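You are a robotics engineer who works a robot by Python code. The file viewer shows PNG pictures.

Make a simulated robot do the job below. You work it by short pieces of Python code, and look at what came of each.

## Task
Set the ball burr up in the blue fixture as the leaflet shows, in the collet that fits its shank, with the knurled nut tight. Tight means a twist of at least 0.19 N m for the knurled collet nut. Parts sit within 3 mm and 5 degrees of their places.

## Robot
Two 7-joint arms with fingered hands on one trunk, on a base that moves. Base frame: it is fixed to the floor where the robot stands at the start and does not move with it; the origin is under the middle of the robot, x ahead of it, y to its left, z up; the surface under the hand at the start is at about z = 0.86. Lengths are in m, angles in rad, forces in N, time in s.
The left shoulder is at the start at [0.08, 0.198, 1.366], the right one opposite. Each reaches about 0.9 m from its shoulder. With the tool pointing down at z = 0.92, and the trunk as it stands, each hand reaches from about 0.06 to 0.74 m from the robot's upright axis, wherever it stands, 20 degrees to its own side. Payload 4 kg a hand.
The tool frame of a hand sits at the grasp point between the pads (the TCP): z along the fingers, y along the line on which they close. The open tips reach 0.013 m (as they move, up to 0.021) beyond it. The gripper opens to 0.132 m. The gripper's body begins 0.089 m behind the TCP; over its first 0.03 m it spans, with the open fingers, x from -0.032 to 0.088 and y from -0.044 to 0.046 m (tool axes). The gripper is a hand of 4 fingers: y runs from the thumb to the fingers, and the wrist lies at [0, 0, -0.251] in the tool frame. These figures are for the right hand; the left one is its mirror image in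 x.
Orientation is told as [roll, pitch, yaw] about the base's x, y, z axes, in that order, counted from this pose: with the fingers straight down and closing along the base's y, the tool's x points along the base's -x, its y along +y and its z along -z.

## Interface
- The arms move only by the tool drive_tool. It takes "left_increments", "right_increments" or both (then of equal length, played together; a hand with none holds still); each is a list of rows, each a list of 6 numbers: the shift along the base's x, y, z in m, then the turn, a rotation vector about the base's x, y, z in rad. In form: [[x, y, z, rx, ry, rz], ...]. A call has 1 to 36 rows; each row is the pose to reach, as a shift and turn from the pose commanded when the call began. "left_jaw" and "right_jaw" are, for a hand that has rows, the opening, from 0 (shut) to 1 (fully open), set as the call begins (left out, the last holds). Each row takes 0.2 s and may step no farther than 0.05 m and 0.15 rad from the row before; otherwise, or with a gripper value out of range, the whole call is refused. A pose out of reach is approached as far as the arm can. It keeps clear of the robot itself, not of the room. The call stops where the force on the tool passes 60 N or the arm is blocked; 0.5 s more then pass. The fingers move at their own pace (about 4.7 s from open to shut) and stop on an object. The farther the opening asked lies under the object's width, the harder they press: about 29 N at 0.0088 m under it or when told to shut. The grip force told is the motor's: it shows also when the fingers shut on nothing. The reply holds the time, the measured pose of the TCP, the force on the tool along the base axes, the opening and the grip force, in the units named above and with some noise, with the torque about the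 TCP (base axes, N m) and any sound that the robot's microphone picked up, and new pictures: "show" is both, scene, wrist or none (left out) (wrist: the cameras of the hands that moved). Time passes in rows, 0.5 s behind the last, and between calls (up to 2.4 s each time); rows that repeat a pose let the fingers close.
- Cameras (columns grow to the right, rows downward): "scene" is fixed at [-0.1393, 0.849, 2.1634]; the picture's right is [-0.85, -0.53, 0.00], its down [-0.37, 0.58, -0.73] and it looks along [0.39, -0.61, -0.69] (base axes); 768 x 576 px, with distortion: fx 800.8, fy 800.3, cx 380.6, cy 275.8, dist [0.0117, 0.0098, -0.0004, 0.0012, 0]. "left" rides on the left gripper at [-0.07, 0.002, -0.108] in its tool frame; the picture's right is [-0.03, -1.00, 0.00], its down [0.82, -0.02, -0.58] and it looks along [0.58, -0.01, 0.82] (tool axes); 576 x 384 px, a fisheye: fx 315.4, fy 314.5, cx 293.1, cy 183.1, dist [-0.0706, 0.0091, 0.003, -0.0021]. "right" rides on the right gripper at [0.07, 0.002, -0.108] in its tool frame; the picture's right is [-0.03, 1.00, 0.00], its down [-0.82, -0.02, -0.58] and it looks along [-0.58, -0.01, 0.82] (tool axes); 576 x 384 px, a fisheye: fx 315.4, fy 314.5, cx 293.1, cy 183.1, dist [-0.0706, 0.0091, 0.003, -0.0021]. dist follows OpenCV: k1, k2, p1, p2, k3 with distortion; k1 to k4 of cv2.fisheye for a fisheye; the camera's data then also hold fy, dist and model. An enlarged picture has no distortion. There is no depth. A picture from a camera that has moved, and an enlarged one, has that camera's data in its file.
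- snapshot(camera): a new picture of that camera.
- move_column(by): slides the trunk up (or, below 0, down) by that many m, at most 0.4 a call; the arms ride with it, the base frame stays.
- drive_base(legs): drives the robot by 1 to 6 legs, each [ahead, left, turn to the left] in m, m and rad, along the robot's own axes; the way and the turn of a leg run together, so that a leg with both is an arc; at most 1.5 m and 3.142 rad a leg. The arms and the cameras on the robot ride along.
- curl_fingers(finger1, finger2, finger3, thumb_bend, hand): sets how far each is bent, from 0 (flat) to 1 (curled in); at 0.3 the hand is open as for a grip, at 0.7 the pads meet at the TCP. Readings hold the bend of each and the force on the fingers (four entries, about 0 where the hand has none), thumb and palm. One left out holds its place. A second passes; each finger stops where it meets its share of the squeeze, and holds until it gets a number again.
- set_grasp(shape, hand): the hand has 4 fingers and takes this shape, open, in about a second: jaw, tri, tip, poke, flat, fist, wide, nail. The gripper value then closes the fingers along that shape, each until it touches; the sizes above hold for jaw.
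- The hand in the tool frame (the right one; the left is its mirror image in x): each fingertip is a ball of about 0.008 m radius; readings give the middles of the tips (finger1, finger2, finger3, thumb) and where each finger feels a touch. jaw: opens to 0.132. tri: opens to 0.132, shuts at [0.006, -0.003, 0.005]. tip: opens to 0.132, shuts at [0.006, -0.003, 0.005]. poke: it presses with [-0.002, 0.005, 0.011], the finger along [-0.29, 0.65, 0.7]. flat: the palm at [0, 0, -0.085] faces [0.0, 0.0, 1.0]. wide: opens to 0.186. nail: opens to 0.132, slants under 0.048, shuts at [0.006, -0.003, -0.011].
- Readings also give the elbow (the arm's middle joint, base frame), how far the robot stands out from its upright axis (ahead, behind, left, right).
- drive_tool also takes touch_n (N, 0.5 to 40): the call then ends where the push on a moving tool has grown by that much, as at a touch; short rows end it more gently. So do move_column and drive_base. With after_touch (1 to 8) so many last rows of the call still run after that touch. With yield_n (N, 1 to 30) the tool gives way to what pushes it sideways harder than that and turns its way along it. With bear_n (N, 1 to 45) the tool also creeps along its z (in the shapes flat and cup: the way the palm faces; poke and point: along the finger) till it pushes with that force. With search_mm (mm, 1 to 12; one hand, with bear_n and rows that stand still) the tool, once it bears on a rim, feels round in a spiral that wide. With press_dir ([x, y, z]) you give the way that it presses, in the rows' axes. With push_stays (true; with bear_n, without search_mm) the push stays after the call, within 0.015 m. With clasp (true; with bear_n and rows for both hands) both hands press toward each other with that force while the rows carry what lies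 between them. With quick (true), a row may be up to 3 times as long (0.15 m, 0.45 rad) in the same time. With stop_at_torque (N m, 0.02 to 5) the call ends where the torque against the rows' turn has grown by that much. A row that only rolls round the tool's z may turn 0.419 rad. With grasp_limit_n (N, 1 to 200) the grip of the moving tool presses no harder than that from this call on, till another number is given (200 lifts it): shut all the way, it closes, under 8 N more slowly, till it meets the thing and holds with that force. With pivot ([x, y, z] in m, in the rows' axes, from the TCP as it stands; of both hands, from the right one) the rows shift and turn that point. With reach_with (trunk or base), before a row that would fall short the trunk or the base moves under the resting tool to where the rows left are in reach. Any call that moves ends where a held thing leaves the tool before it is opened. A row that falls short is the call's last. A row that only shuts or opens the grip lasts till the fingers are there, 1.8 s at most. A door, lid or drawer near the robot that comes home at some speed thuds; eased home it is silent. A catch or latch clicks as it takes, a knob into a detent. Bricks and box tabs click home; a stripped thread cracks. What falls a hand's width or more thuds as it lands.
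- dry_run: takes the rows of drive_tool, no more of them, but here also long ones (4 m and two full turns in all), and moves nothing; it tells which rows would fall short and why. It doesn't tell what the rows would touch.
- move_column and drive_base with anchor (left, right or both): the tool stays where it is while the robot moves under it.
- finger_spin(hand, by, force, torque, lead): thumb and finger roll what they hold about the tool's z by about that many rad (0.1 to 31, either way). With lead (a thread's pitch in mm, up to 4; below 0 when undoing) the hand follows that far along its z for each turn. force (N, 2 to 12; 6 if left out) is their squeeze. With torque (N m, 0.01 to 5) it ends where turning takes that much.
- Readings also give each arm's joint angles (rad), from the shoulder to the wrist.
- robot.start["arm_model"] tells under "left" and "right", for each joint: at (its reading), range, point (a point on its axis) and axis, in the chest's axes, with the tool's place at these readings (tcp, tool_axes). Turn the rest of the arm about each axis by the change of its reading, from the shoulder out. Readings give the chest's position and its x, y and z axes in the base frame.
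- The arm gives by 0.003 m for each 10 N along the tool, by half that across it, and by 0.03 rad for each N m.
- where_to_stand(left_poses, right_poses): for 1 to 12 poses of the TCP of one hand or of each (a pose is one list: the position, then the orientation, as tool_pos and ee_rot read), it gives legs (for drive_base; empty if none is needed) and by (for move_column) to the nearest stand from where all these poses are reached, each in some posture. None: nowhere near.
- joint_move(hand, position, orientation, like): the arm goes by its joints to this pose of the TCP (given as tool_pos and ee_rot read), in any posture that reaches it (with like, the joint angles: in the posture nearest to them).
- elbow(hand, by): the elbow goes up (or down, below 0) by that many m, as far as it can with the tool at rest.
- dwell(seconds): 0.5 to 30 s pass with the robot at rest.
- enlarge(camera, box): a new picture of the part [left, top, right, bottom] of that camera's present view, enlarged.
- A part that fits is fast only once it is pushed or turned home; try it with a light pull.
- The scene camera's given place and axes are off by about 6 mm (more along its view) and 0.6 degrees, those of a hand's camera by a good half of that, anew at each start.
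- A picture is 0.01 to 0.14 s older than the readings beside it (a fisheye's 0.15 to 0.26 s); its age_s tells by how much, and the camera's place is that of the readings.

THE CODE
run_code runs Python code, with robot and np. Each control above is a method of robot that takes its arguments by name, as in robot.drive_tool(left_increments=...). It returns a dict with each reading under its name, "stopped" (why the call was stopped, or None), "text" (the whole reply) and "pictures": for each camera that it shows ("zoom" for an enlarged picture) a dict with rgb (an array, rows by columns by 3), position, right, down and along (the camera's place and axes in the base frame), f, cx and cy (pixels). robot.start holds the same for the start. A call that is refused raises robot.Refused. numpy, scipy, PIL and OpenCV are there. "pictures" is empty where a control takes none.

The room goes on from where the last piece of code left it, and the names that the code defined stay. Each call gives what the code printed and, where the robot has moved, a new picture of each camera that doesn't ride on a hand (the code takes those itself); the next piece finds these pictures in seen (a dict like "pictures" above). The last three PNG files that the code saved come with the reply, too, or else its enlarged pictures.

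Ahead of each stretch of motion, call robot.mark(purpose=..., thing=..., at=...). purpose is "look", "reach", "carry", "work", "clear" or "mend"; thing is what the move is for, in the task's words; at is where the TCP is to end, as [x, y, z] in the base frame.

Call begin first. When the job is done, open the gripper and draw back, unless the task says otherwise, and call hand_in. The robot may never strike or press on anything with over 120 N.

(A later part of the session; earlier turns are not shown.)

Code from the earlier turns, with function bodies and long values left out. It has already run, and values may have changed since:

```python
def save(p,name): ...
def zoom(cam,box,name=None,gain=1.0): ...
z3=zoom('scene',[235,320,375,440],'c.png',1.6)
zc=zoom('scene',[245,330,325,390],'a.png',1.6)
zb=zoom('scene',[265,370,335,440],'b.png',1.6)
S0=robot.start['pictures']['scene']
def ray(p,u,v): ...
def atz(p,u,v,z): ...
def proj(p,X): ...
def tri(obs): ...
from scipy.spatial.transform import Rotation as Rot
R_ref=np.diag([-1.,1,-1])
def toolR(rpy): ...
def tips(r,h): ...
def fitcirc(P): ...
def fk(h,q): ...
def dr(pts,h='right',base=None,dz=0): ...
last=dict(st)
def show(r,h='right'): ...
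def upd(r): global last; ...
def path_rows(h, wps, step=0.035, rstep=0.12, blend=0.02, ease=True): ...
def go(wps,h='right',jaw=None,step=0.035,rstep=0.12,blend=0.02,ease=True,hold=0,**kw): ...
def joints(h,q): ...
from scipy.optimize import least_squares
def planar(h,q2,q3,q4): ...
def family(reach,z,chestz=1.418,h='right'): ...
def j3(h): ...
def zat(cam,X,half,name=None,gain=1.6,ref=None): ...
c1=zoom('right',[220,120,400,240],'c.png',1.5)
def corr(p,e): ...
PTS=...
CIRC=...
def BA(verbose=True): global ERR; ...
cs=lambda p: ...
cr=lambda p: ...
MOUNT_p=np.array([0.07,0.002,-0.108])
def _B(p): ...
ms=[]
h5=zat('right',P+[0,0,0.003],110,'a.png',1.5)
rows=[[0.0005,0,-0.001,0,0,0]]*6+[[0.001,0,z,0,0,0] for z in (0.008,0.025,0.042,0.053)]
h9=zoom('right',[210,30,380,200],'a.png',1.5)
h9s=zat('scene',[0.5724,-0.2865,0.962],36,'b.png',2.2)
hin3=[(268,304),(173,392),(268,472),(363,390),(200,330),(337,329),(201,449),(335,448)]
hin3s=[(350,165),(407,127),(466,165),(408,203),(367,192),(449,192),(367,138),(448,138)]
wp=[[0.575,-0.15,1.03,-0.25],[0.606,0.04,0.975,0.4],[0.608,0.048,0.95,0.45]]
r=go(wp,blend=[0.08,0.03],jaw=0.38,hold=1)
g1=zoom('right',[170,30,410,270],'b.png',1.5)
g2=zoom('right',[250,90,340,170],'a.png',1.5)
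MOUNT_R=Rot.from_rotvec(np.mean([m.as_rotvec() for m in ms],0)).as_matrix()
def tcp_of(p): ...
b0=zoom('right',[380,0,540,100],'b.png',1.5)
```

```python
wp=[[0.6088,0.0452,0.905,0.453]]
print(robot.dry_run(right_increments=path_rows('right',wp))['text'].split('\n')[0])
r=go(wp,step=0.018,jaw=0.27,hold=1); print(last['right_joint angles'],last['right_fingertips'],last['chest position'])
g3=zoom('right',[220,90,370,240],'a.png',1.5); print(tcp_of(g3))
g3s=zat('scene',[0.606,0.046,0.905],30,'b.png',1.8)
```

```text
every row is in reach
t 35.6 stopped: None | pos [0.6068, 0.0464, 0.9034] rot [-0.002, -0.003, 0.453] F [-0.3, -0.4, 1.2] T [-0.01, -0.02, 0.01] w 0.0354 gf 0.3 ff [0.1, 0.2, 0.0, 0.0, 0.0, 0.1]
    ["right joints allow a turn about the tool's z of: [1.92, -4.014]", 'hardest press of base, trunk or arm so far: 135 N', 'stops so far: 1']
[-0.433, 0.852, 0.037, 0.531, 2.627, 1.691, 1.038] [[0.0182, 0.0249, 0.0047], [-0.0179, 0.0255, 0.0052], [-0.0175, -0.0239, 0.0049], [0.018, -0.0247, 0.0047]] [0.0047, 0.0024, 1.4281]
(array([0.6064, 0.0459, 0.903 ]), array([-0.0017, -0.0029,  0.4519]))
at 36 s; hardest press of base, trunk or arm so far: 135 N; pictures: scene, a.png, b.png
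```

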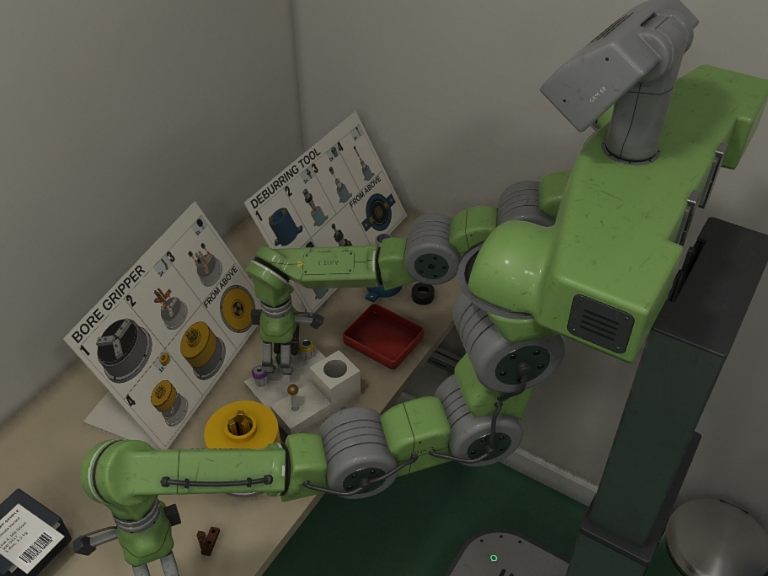

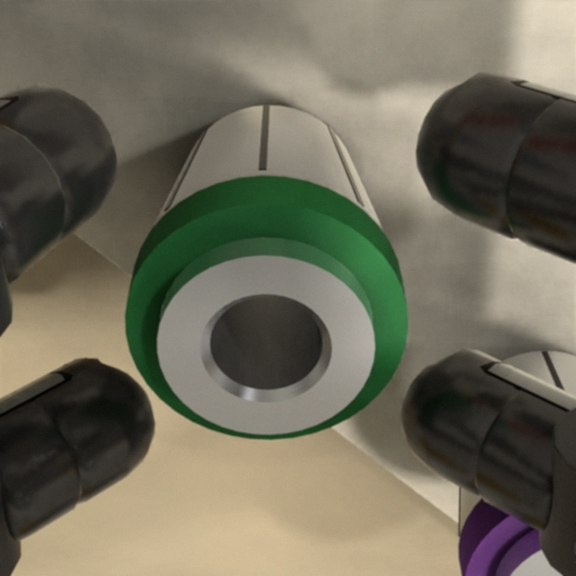

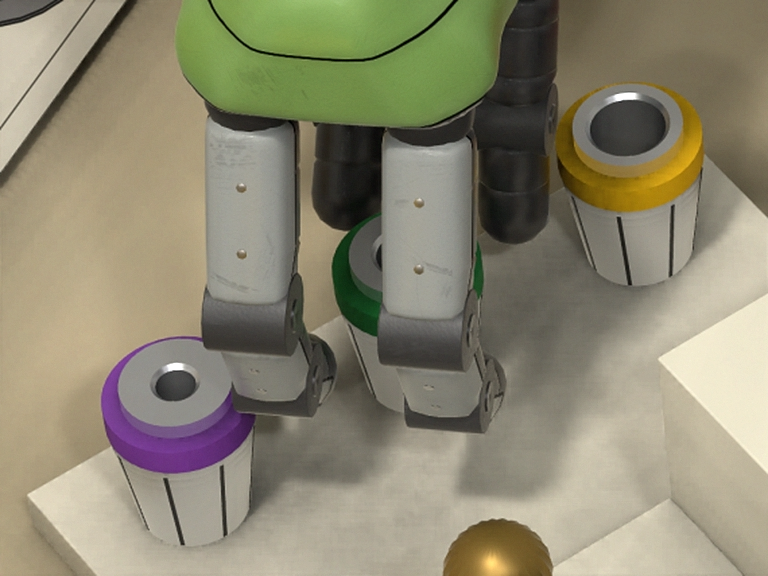

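```python
def circ_known(p,uv,rad,x0):
    f=lambda C:np.array([np.linalg.norm(atz(p,u,v,C[2])[:2]-C[:2])-rad for u,v in uv])
    s=least_squares(f,x0,x_scale=0.001); return s.x,round(float(np.std(s.fun)*1e3),3)
def in_tool(p,X):
    t,e=tcp_of(p); return toolR(e).T@(np.array(X)-t)
uv=[(157,347),(376,347),(266,255),(266,434),(190,281),(343,281),(190,410),(343,410)]
C,e=circ_known(cr(g3),uv,0.012,[0.608,0.045,0.907]); print(C,e,in_tool(g3,C))
C2,e=circ_known(cr(g2),[(129,240),(416,237),(272,104),(272,372)],0.012,[0.608,0.045,0.907]); print(C2,e)
print(tri([(cr(g3),266,352),(cr(g1),296,249)]))
print(proj(cr(g3),tcp_of(g3)[0]+np.array(last['right_fingertips'])@toolR(tcp_of(g3)[1]).T), g3['f'])
print('ball',tri([(cs(zb),325,162),(cr(b0),467,375)]),'hole',tri([(cs(zb),344,314),(cr(b0),265,338),(cr(h5),532,98)]))
```

```text
[0.6075 0.0459 0.9078] 0.073 [-0.001  -0.0005 -0.0048]
[0.6092 0.0453 0.907 ] 0.008
(array([0.6092, 0.046 , 0.9058]), [0.0005, 0.0005])
[[499.5884 146.4825]
 [479.0233 411.3254]
 [ 85.2539 418.0879]
 [ 36.9046 158.8758]] 1138.9
ball (array([0.5159, 0.13  , 0.9491]), [0.0005, 0.0005]) hole (array([0.5147, 0.1309, 0.8911]), [0.0012, 0.0016, 0.0021])
at 36 s; hardest press of base, trunk or arm so far: 135 N; pictures: none, as the robot has not moved
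```

```python
r=upd(robot.drive_tool(right_increments=[[0.0014,0.0002,0.0018,0,0,0]]*8,right_jaw=0.0,grasp_limit_n=5)); show(r); print(last['right_fingertips'])
g4=zoom('right',[220,90,370,240],'a.png',1.5); print(tcp_of(g4))
g4s=zat('scene',[0.606,0.046,0.905],30,'b.png',1.8)
```

```text
t 38.3 stopped: None | pos [0.6078, 0.0461, 0.9049] rot [-0.002, -0.004, 0.453] F [-0.4, -0.2, 0.0] T [0.01, 0.01, -0.01] w 0.0103 gf 3.6 ff [2.4, 2.7, 2.3, 0.0, 3.2, 0.0]
    ["right joints allow a turn about the tool's z of: [1.92, -4.014]", 'hardest press of base, trunk or arm so far: 135 N', 'stops so far: 1']
[[0.0177, 0.0131, 0.0049], [-0.0189, 0.0057, 0.0052], [-0.0184, -0.0078, 0.0043], [0.0192, -0.015, 0.0045]]
(array([0.6087, 0.0457, 0.9051]), array([-0.0025, -0.0028,  0.4519]))
at 38 s; hardest press of base, trunk or arm so far: 135 N; pictures: scene, a.png, b.png
```

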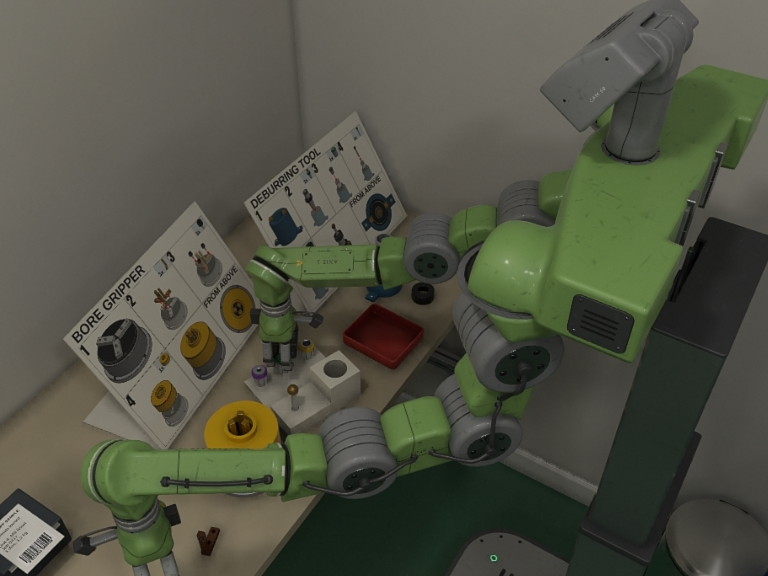

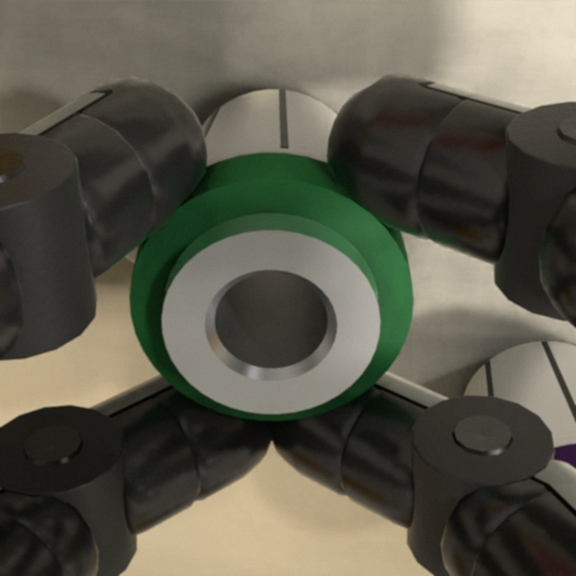

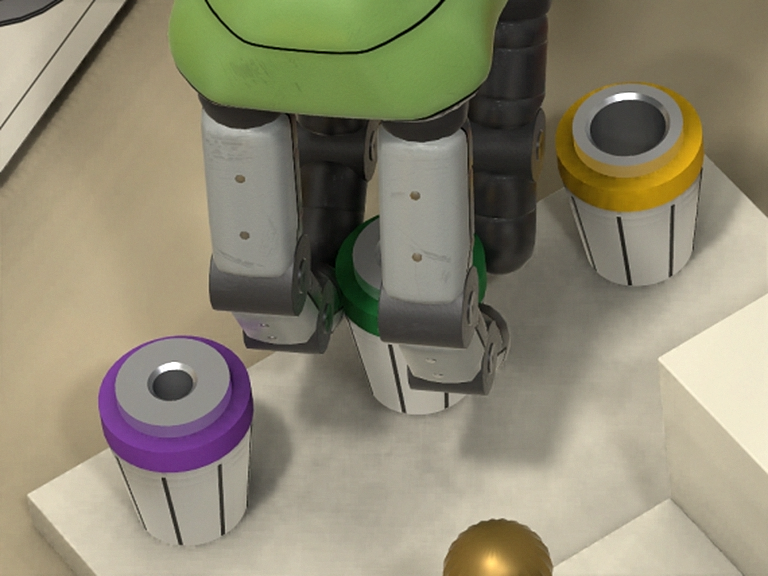

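```python
robot.mark(purpose='carry',thing='green collet',at=[0.573,-0.289,1.008])
r=upd(robot.drive_tool(right_increments=[[0,0,z,0,0,0] for z in (0.003,0.009,0.017,0.024)])); show(r); print(last['right_fingertips'])
g5=zoom('right',[220,90,370,240],'a.png',1.5); print(tcp_of(g5))
g5s=zat('scene',[0.606,0.046,0.905],30,'b.png',1.8)
```

```text
t 39.8 stopped: None | pos [0.6071, 0.0485, 0.9318] rot [-0.002, -0.004, 0.454] F [-0.6, 0.2, -0.9] T [0.03, 0.04, 0.02] w 0.0092 gf 5.3 ff [3.9, 4.1, 0.0, 0.0, 5.0, 0.0]
    ["right joints allow a turn about the tool's z of: [1.92, -4.014]", 'hardest press of base, trunk or arm so far: 135 N', 'stops so far: 1']
[[0.0171, 0.0139, 0.0045], [-0.0189, 0.0057, 0.0052], [-0.0178, -0.0072, 0.0048], [0.0194, -0.0142, 0.0048]]
(array([0.6079, 0.048 , 0.9312]), array([-0.0006, -0.0027,  0.4534]))
at 40 s; hardest press of base, trunk or arm so far: 135 N; pictures: scene, a.png, b.png
```

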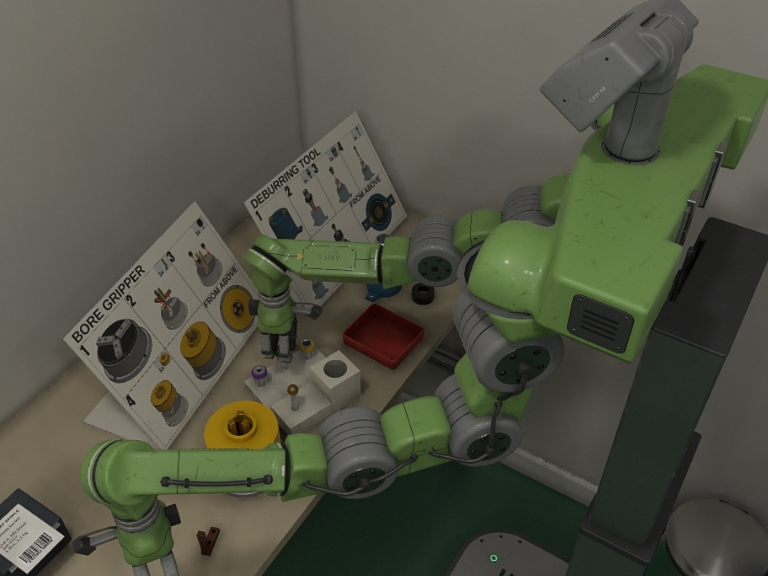

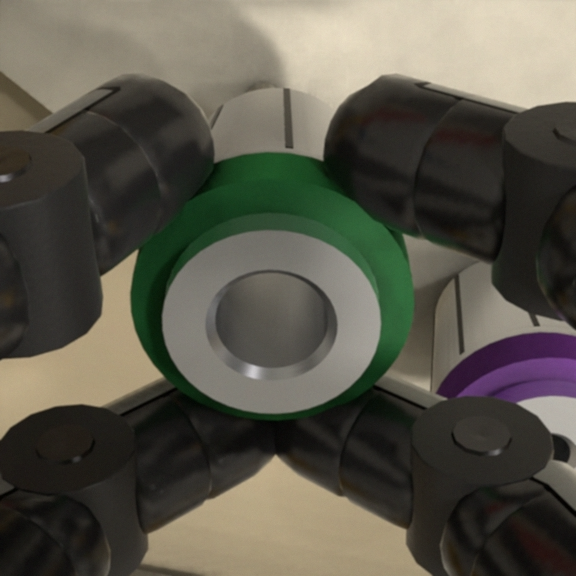

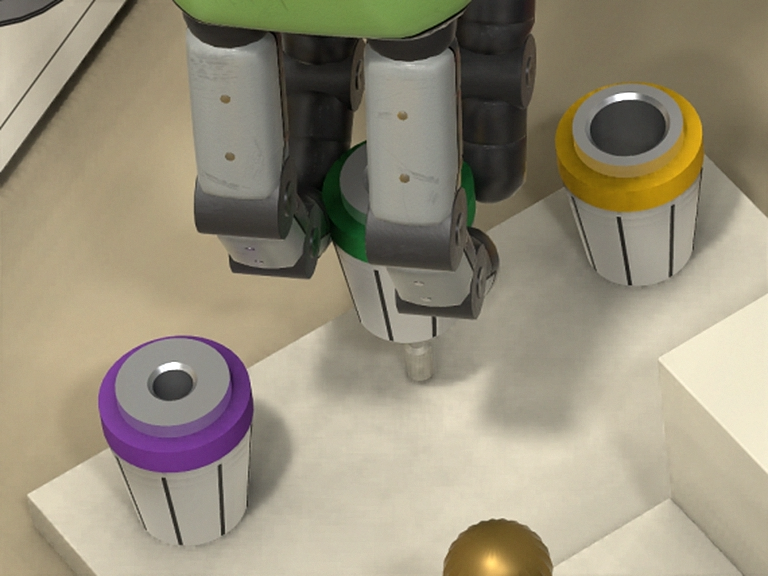

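```python
wp=[[0.606,0.047,1.01,0.453],[0.585,-0.13,1.06,0.22],[0.5735,-0.289,1.052,0.0]]
print(robot.dry_run(right_increments=path_rows('right',wp,blend=[0.04,0.08],step=0.032))['text'].split('\n')[0])
r=go(wp,blend=[0.04,0.08],step=0.032,hold=1); print(j3('right'),last['right_joint angles'],last['right_fingertips'])
g6=zoom('right',[210,60,380,230],'a.png',1.5); print(tcp_of(g6))
g6s=zat('scene',[0.573,-0.289,1.015],26,'b.png',1.9)
```

```text
every row is in reach
t 44.2 stopped: None | pos [0.5744, -0.2897, 1.0484] rot [-0.003, -0.005, 0.0] F [-0.1, -0.4, -1.1] T [0.03, 0.01, -0.03] w 0.0092 gf 4.7 ff [4.5, 4.5, 5.7, 0.0, 4.9, 0.0]
    ["right joints allow a turn about the tool's z of: [2.793, -3.665]", 'hardest press of base, trunk or arm so far: 135 N', 'stops so far: 1']
[ 0.1161 -0.2044 -0.1632] [0.188, 0.229, 0.836, 0.894, 2.119, 2.548, 0.361] [[0.0171, 0.0139, 0.0045], [-0.0175, 0.0064, 0.0045], [-0.0177, -0.0053, 0.0044], [0.0194, -0.0142, 0.0048]]
(array([ 0.5752, -0.2906,  1.0465]), array([-0.0028, -0.0035, -0.002 ]))
at 44 s; hardest press of base, trunk or arm so far: 135 N; pictures: scene, a.png, b.png
```

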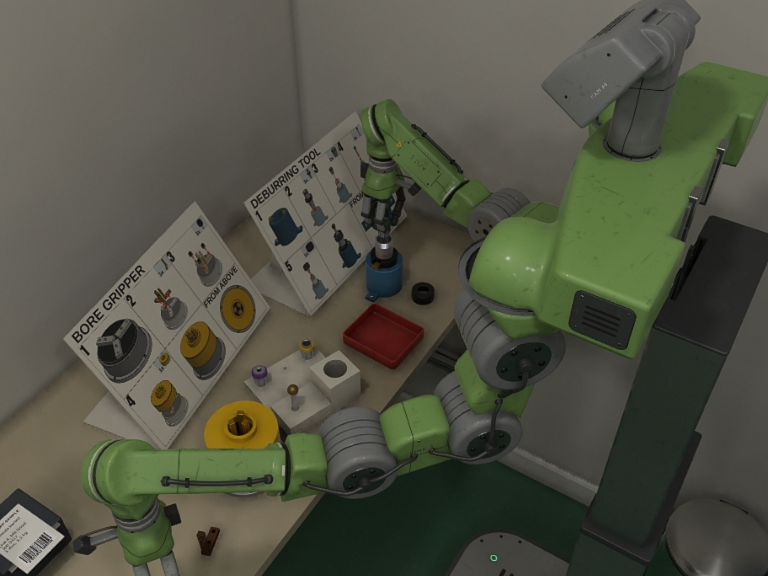

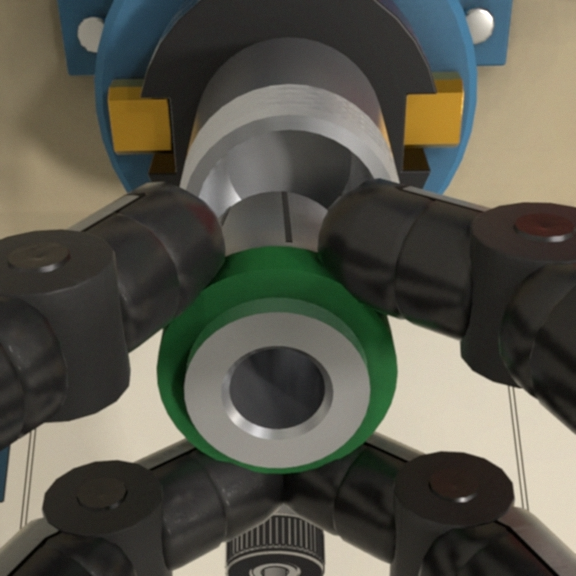

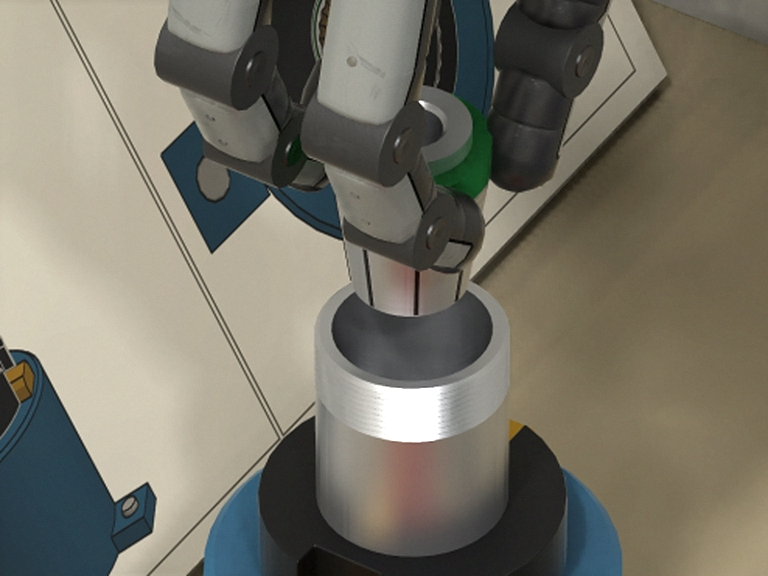

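```python
C,e=circ_known(cr(g6),[(185,390),(371,390),(278,311),(278,467),(212,334),(343,334),(212,444),(343,445)],0.012,[0.574,-0.29,1.05]); print('collet top',C,e,in_tool(g6,C))
print('collet bottom',[atz(cr(g6),u,v,C[2]-0.04) for u,v in [(281,191),(226,212),(330,210)]])
for z in (0.995,0.998): print(z,fitcirc([atz(cr(g6),u,v,z) for u,v in [(290,130),(201,190),(230,150),(350,150),(375,178)]]))
print('keys',atz(cr(g6),110,119,0.944),atz(cr(g6),462,112,0.944))
print('slots',np.mean([atz(cr(g6),u,v,0.953) for u,v in [(141,97),(436,92),(149,179),(430,174)]],0),[atz(cr(g6),u,v,0.953) for u,v in [(141,97),(436,92)]])
print('scene holder',fitcirc([atz(cs(g6s),u,v,0.998) for u,v in [(331,328),(494,328),(412,382),(355,366),(470,366)]]))
print('scene collet',fitcirc([atz(cs(g6s),u,v,C[2]-0.04) for u,v in [(353,285),(372,306),(415,316),(455,303),(469,282)]]))
```

```text
collet top [ 0.5739 -0.29    1.05  ] 0.026 [ 0.0012  0.0006 -0.0036]
collet bottom [array([ 0.5626, -0.2894,  1.01  ]), array([ 0.5659, -0.2982,  1.01  ]), array([ 0.566 , -0.2817,  1.01  ])]
0.995 (array([ 0.5747, -0.2881]), np.float64(0.016622041499455405), np.float64(4.782597746526371e-05))
0.998 (array([ 0.5734, -0.2881]), np.float64(0.016308653425632143), np.float64(4.69242776977069e-05))
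keys [ 0.5717 -0.327   0.944 ] [ 0.5722 -0.2506  0.944 ]
slots [ 0.5735 -0.2882  0.953 ] [array([ 0.5645, -0.3184,  0.953 ]), array([ 0.5651, -0.2578,  0.953 ])]
scene holder (array([ 0.573 , -0.2887]), np.float64(0.016297733229516647), np.float64(4.68578453351311e-05))
scene collet (array([ 0.5741, -0.2898]), np.float64(0.01169175047708471), np.float64(4.37389574327607e-05))
at 44 s; hardest press of base, trunk or arm so far: 135 N; pictures: none, as the robot has not moved
```

```python
zs=[0.003,0.008,0.013,0.018,0.023,0.027,0.030,0.033,0.035,0.037,0.039,0.041,0.043,0.045]
rows=[[-0.0003,0.0015,-z,0,0,0] for z in zs]
r=upd(robot.drive_tool(right_increments=rows,touch_n=4)); show(r); print(last['right_fingertips'])
g7=zoom('right',[210,60,380,230],'a.png',1.5); print(tcp_of(g7))
g7s=zat('scene',[0.573,-0.289,1.015],26,'b.png',1.9)
```

```text
t 46.9 stopped: stopped in row 11 (right hand): the force on the tool changed by as much as was asked; the commanded pose now lies on the row's line, as far along as the tool got | pos [0.5729, -0.288, 1.016] rot [-0.001, -0.006, -0.005] F [-0.5, -1.0, -0.7] T [0.0, -0.02, 0.0] w 0.0096 gf 4.7 ff [4.9, 4.6, 5.7, 0.1, 5.0, 0.0]
    ["right joints allow a turn about the tool's z of: [2.793, -3.665]", 'hardest press of base, trunk or arm so far: 135 N', 'stops so far: 1', "stopped in row 11 (right hand): the force on the tool changed by as much as was asked; the commanded pose now lies on the row's line, as far along as the tool got"]
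[[0.0171, 0.0139, 0.0045], [-0.0175, 0.0064, 0.0045], [-0.0177, -0.0053, 0.0044], [0.0194, -0.0142, 0.0048]]
(array([ 0.5725, -0.2877,  1.0164]), array([-0.0028, -0.0039, -0.0045]))
at 47 s; hardest press of base, trunk or arm so far: 135 N; pictures: scene, a.png, b.png
```

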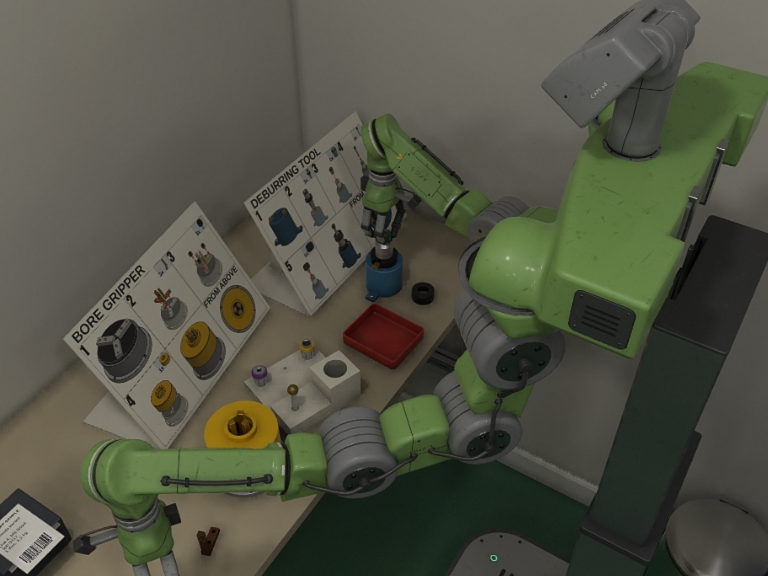

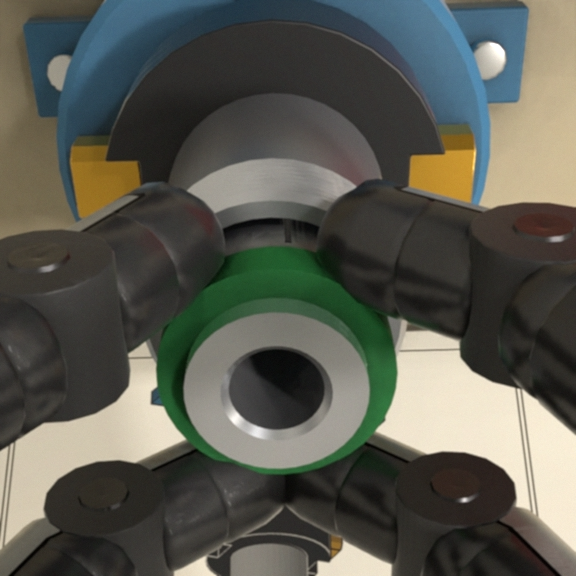

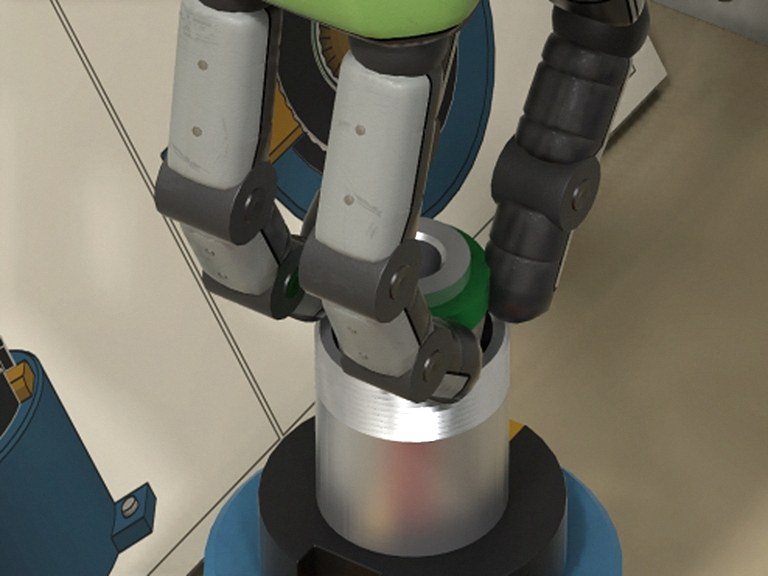

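```python
robot.mark(purpose='clear',thing='green collet',at=[0.573,-0.288,1.045])
rows=[[0.0005,0,-0.001,0,0,0]]*4+[[0.0005,0,z,0,0,0] for z in (0.006,0.018,0.028)]
r=upd(robot.drive_tool(right_increments=rows,right_jaw=0.3)); show(r); print(last['right_fingertips'])
g8=zoom('right',[220,50,370,200],'a.png',1.5); print(tcp_of(g8))
g8s=zat('scene',[0.573,-0.289,1.015],26,'b.png',1.9)
for z in (0.95,0.96,0.97): print(z,fitcirc([atz(cs(S0),u,v,z) for u,v in [(204,437),(280,433),(241,401),(243,468),(215,412),(268,410)]]),fitcirc([atz(cs(z3),u,v,z) for u,v in [(2,409),(100,387),(200,420),(245,475),(255,520),(240,573)]]))
```

```text
t 49.4 stopped: None | pos [0.5761, -0.2893, 1.0441] rot [-0.001, -0.006, -0.005] F [0.6, 0.0, -0.9] T [-0.01, 0.0, 0.01] w 0.0387 gf 0.1 ff [0.0, 0.0, 0.0, 0.0, 0.0, 0.0]
    ["right joints allow a turn about the tool's z of: [2.793, -3.665]", 'hardest press of base, trunk or arm so far: 135 N', 'stops so far: 1']
[[0.0176, 0.0276, 0.0055], [-0.0179, 0.028, 0.0052], [-0.018, -0.0266, 0.0047], [0.0189, -0.0277, 0.0053]]
(array([ 0.5755, -0.2885,  1.0422]), array([-0.0025, -0.0037, -0.005 ]))
0.95 (array([0.5336, 0.2612]), np.float64(0.07105555210714326), np.float64(0.002817260529212958)) (array([0.5388, 0.2572]), np.float64(0.06775402066528803), np.float64(0.00040797366132898756))
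0.96 (array([0.528 , 0.2661]), np.float64(0.07046778339022401), np.float64(0.002793956261532509)) (array([0.5332, 0.2621]), np.float64(0.06719356208587905), np.float64(0.0004045989193371099))
0.97 (array([0.5224, 0.271 ]), np.float64(0.06988001467330078), np.float64(0.002770651993852014)) (array([0.5276, 0.267 ]), np.float64(0.06663310350647673), np.float64(0.00040122417734513255))
at 49 s; hardest press of base, trunk or arm so far: 135 N; pictures: scene, a.png, b.png
```

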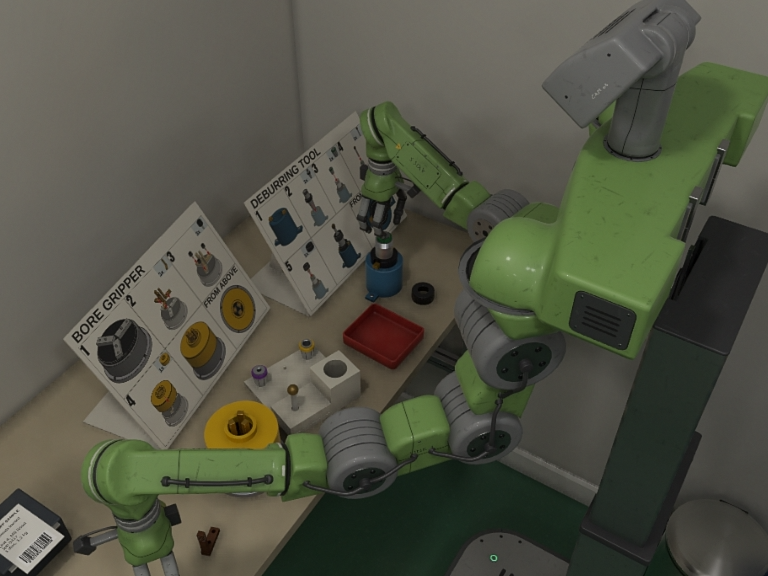

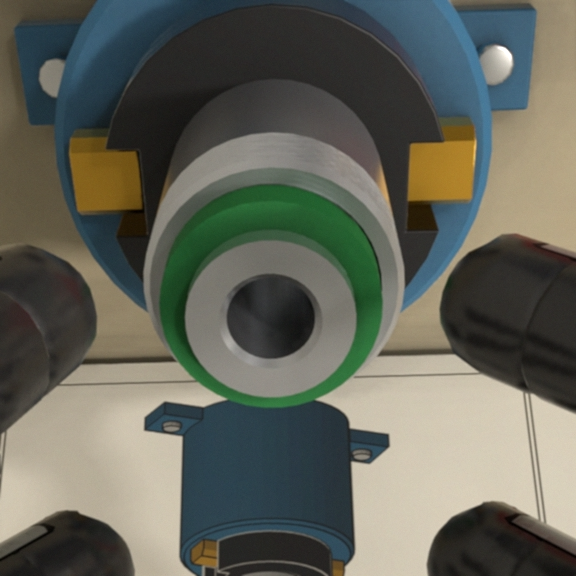

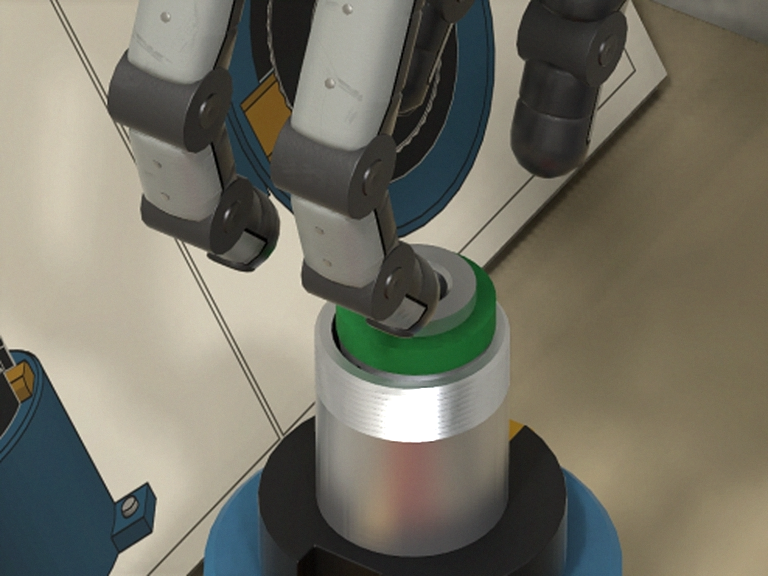

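```python
C,e=circ_known(cr(g8),[(185,320),(357,320),(271,239),(271,398),(210,263),(332,263),(210,375),(332,376)],0.012,[0.574,-0.29,1.01]); print('collet top',C,e)
print('holder outer',fitcirc([atz(cr(g8),u,v,0.997) for u,v in [(143,290),(404,285),(273,167),(180,203),(368,203),(165,352),(385,348)]]))
robot.mark(purpose='reach',thing='ball burr',at=[0.5205,0.1476,0.938])
yaw=1.3; B=np.array([0.5157,0.1303]); T=B+0.018*np.array([np.cos(yaw),np.sin(yaw)])
wp=[[0.565,-0.19,1.05,0.25],[T[0]+0.003,T[1]-0.02,1.015,1.22],[T[0],T[1],0.988,yaw]]
print(robot.dry_run(right_increments=path_rows('right',wp,blend=[0.05,0.02]))['text'].split('\n')[0])
r=go(wp,blend=[0.05,0.02],hold=1); print(j3('right'),last['right_joint angles'],last['right_fingertips'])
b1=zoom('right',[200,10,380,170],'a.png',1.4); print(tcp_of(b1))
b1s=zat('scene',[0.5157,0.1303,0.96],36,'b.png',1.7)
g9s=zat('scene',[0.573,-0.289,0.995],20,'c.png',1.7)
```

```text
collet top [ 0.5711 -0.2887  1.0104] 0.051
holder outer (array([ 0.5729, -0.2885]), np.float64(0.01941441920433326), np.float64(0.00011837576206077755))
every row is in reach
t 53.5 stopped: None | pos [0.5187, 0.1471, 0.987] rot [-0.002, -0.003, 1.296] F [0.9, 0.4, -0.3] T [-0.05, 0.0, -0.01] w 0.0387 gf 0.0 ff [0.0, 0.1, 0.1, 0.0, 0.1, 0.0]
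    ["right joints allow a turn about the tool's z of: [2.793, -3.316]", 'hardest press of base, trunk or arm so far: 135 N', 'stops so far: 1']
[ 0.1455 -0.1446 -0.1444] [-0.667, 0.531, 0.461, 0.744, 2.4, 2.143, 0.195] [[0.0176, 0.0276, 0.0055], [-0.0179, 0.028, 0.0052], [-0.018, -0.0266, 0.0047], [0.0189, -0.0277, 0.0053]]
(array([0.518 , 0.1471, 0.9863]), array([-0.0023, -0.0018,  1.2991]))
at 53 s; hardest press of base, trunk or arm so far: 135 N; pictures: scene, a.png, b.png, c.png
```

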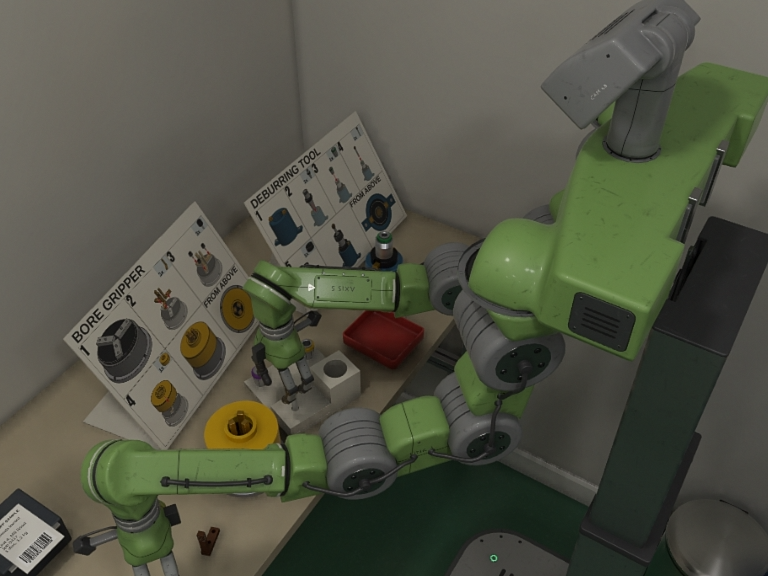

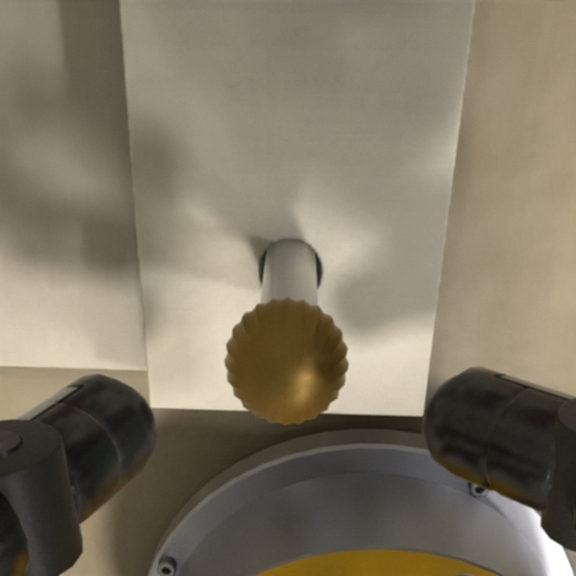

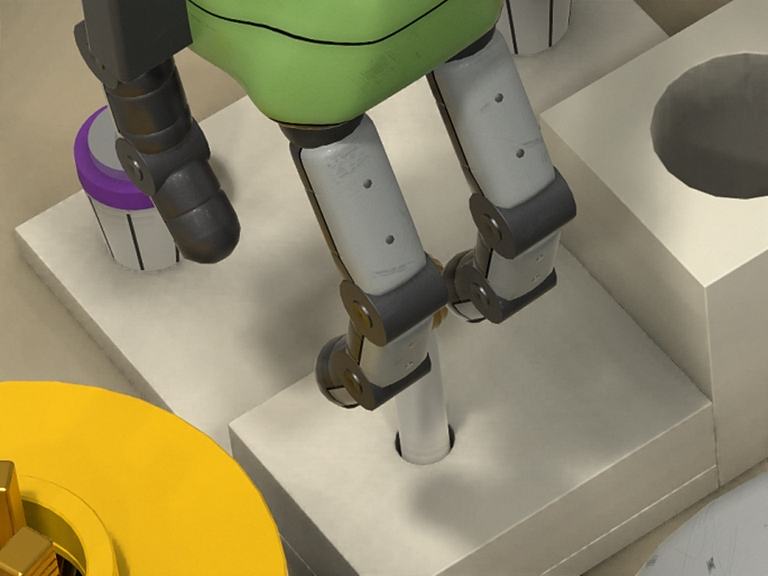

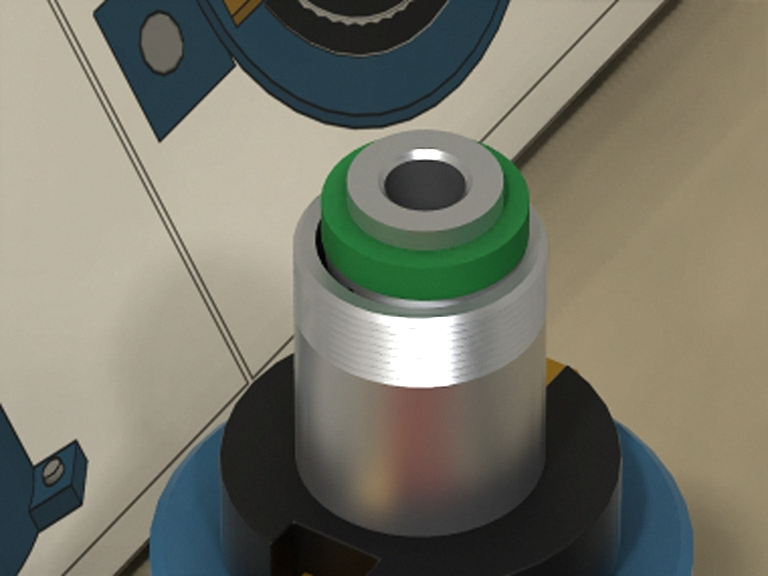

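```python
print('ball',tri([(cs(zb),325,162),(cr(b0),467,375),(cr(b1),287,361)]))
print('hole',tri([(cs(zb),344,314),(cr(b0),265,338),(cr(b1),291,270)]))
def sphere(p,uv,rad=None):
    D=np.array([ray(p,u,v)[1] for u,v in uv]); a=np.linalg.lstsq(D,np.ones(len(D)),rcond=None)[0]; c=1/np.linalg.norm(a); a*=c
    s=np.sqrt(1-c*c); return (np.array(p['position'])+a*rad/s) if rad else (np.array(p['position']),a,s)
o,a,s=sphere(cr(b1),[(225,360),(349,362),(287,298),(287,425),(243,316),(332,317),(243,405),(330,405)])
o2,a2,s2=sphere(cr(b0),[(381,400),(564,347),(500,308),(445,439),(420,335),(530,408)])
M1=np.eye(3)-np.outer(a,a); M2=np.eye(3)-np.outer(a2,a2); X=np.linalg.solve(M1+M2,M1@o+M2@o2); print(X,np.linalg.norm(X-o)*s,np.linalg.norm(X-o2)*s2)
Bb=o+a*(0.949-o[2])/a[2]; Bh=atz(cr(b1),291,266,0.893); print(Bb,Bh)
G=Bb+(Bh-Bb)*(0.949-0.932)/(0.949-0.893); T=G[:2]+0.0183*np.array([np.cos(yaw),np.sin(yaw)])
d=np.r_[T,0.9375]-tcp_of(b1)[0]; print(d)
P=np.array(last['right_tool_pos'])+d
r=go([[*P,last['right_ee_rot'][2]]],step=0.018,jaw=0.25,hold=1); print(last['right_fingertips'])
b2=zoom('right',[220,60,370,220],'a.png',1.4); print(tcp_of(b2))
b2s=zat('scene',[0.5157,0.1303,0.93],36,'b.png',1.7)
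```

```text
ball (array([0.5152, 0.1306, 0.9493]), [0.0006, 0.001, 0.0011])
hole (array([0.5151, 0.1304, 0.8915]), [0.0005, 0.0012, 0.0012])
[0.5153 0.1329 0.9461] 0.011112428485185653 0.01122978968693781
[0.5144 0.1315 0.949 ] [0.5136 0.1297 0.893 ]
[ 0.001   0.0014 -0.0488]
t 55.0 stopped: None | pos [0.5197, 0.1483, 0.9377] rot [-0.002, -0.003, 1.296] F [-0.4, 0.3, 0.7] T [0.02, 0.02, -0.02] w 0.034 gf 0.0 ff [0.0, 0.0, 0.1, 0.0, 0.0, 0.0]
    ["right joints allow a turn about the tool's z of: [2.618, -3.316]", 'hardest press of base, trunk or arm so far: 135 N', 'stops so far: 1']
[[0.0182, 0.024, 0.0042], [-0.0173, 0.0242, 0.0056], [-0.0178, -0.0234, 0.0048], [0.0191, -0.0251, 0.0046]]
(array([0.521 , 0.1494, 0.9387]), array([-0.0022, -0.0024,  1.2972]))
at 55 s; hardest press of base, trunk or arm so far: 135 N; pictures: scene, a.png, b.png
```

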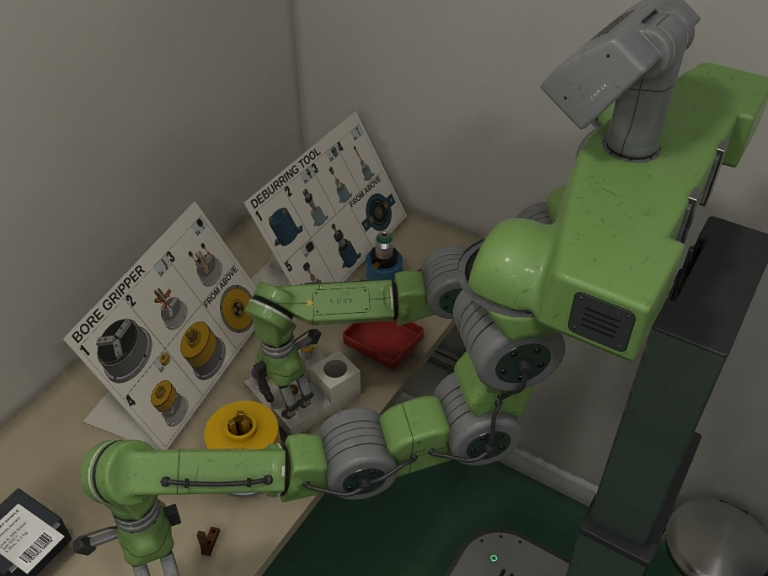

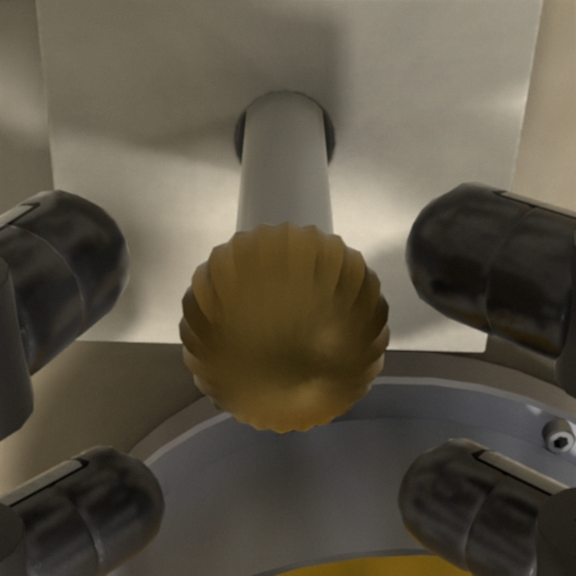

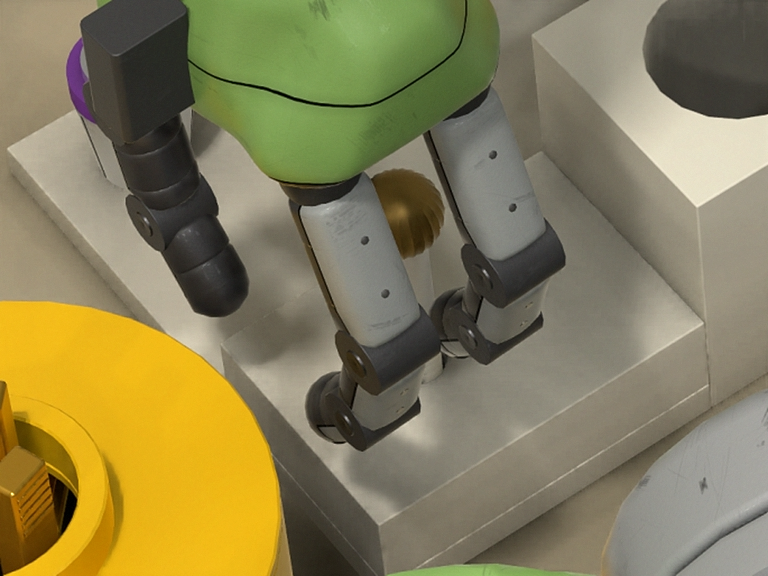

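```python
Xb=sphere(cr(b2),[(179,328),(391,328),(285,223),(285,433),(210,254),(360,254),(211,402),(359,402)],0.0111); print(Xb,in_tool(b2,Xb))
Xh=atz(cr(b2),285,135,0.893); print(Xh,in_tool(b2,Xh))
for uv,k in (([(130,262),(60,190),(107,211),(112,307)],3),([(406,252),(470,183),(425,206),(425,302)],0),([(165,505),(108,446),(147,463),(150,543)],2),([(398,497),(455,438),(414,456),(413,536)],1)):
    o,a,s=sphere(cr(b2),uv); tp=tcp_of(b2)[0]+toolR(tcp_of(b2)[1])@np.array(last['right_fingertips'][k]); X=o+a*(tp[2]-o[2])/a[2]
    print(k,in_tool(b2,X),last['right_fingertips'][k],np.linalg.norm(X-o)*s)
```

```text
[0.5147 0.134  0.9481] [ 0.0165  0.0019 -0.0095]
[0.5139 0.1318 0.893 ] [0.019  0.0022 0.0456]
3 [ 0.0185 -0.0242  0.0046] [0.0191, -0.0251, 0.0046] 0.007939368328667918
0 [0.0184 0.024  0.0042] [0.0182, 0.024, 0.0042] 0.007921061539107025
2 [-0.0178 -0.0233  0.0048] [-0.0178, -0.0234, 0.0048] 0.008011003579797837
1 [-0.0183  0.0248  0.0056] [-0.0173, 0.0242, 0.0056] 0.008063900809328988
at 55 s; hardest press of base, trunk or arm so far: 135 N; pictures: none, as the robot has not moved
```

```python
d=toolR(last['right_ee_rot'])@np.array([-0.001,0.002,0.0012])
r=upd(robot.drive_tool(right_increments=[[*map(float,d),0,0,0]]*7,right_jaw=0.0,grasp_limit_n=8)); show(r); print(last['right_fingertips'])
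b3=zoom('right',[220,60,370,220],'a.png',1.4); print(tcp_of(b3))
b3s=zat('scene',[0.5157,0.1303,0.93],36,'b.png',1.7)
```

```text
t 56.9 stopped: None | pos [0.5184, 0.1498, 0.9364] rot [-0.002, -0.003, 1.296] F [-0.2, 0.0, -0.1] T [0.02, -0.06, -0.02] w 0.0051 gf 6.5 ff [0.3, 0.0, 0.0, 0.0, 0.3, 0.0]
    ["right joints allow a turn about the tool's z of: [2.618, -3.316]", 'hardest press of base, trunk or arm so far: 135 N', 'stops so far: 1']
[[0.0178, 0.0132, 0.0054], [-0.0176, 0.0083, 0.0059], [-0.0178, -0.0059, 0.0064], [0.019, -0.0142, 0.0059]]
(array([0.5206, 0.1485, 0.9374]), array([-0.0017, -0.0006,  1.2973]))
at 57 s; hardest press of base, trunk or arm so far: 135 N; pictures: scene, a.png, b.png
```

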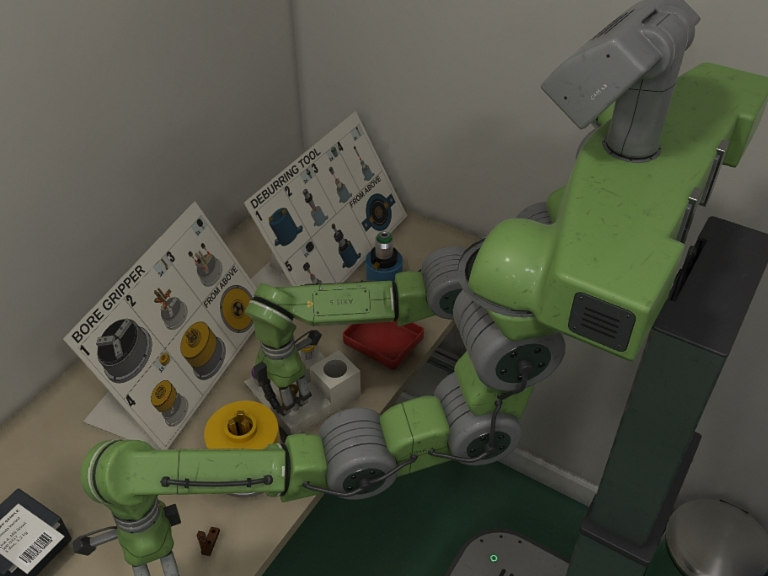

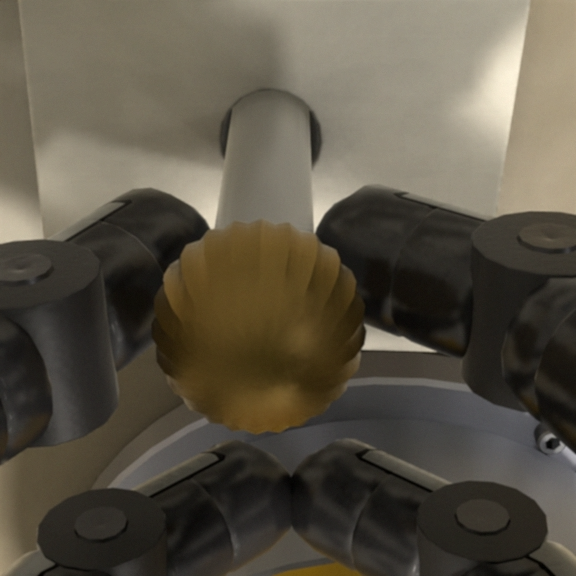

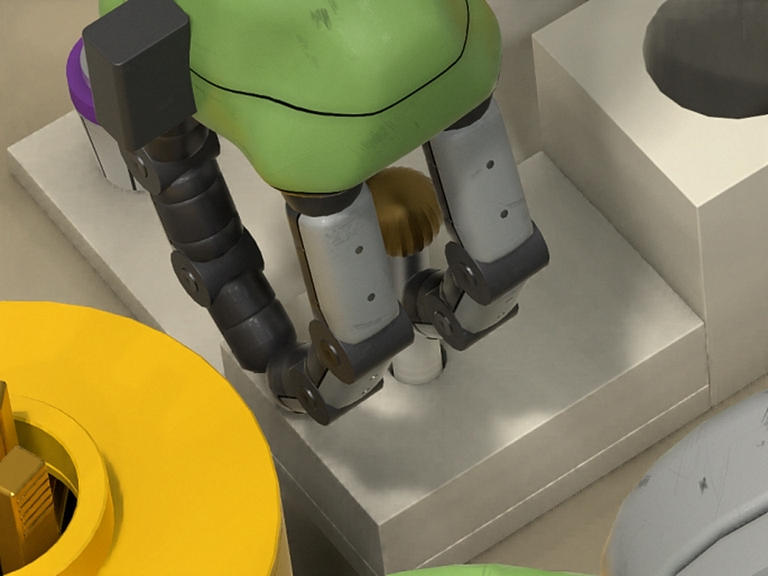

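```python
robot.mark(purpose='carry',thing='ball burr',at=[0.587,-0.28,1.04])
r=upd(robot.drive_tool(right_increments=[[0,0,z,0,0,0] for z in (0.001,0.004,0.009,0.015)])); show(r); print(last['right_fingertips'])
b4=zoom('right',[220,60,370,220],'a.png',1.4); print(tcp_of(b4))
b4s=zat('scene',[0.5157,0.1303,0.93],36,'b.png',1.7)
```

```text
t 58.1 stopped: None | pos [0.5176, 0.1496, 0.9529] rot [0.0, -0.004, 1.307] F [0.6, 0.1, -2.1] T [0.04, 0.04, 0.0] w 0.0041 gf 7.5 ff [6.6, 0.0, 0.0, 0.0, 6.7, 0.0]
    ["right joints allow a turn about the tool's z of: [2.618, -3.316]", 'hardest press of base, trunk or arm so far: 135 N', 'stops so far: 1']
[[0.0185, 0.0113, 0.0054], [-0.0184, 0.0079, 0.004], [-0.018, -0.0039, 0.0045], [0.0185, -0.0123, 0.0043]]
(array([0.5194, 0.1496, 0.9516]), array([-0.0013, -0.0013,  1.3069]))
at 58 s; hardest press of base, trunk or arm so far: 135 N; pictures: scene, a.png, b.png
```

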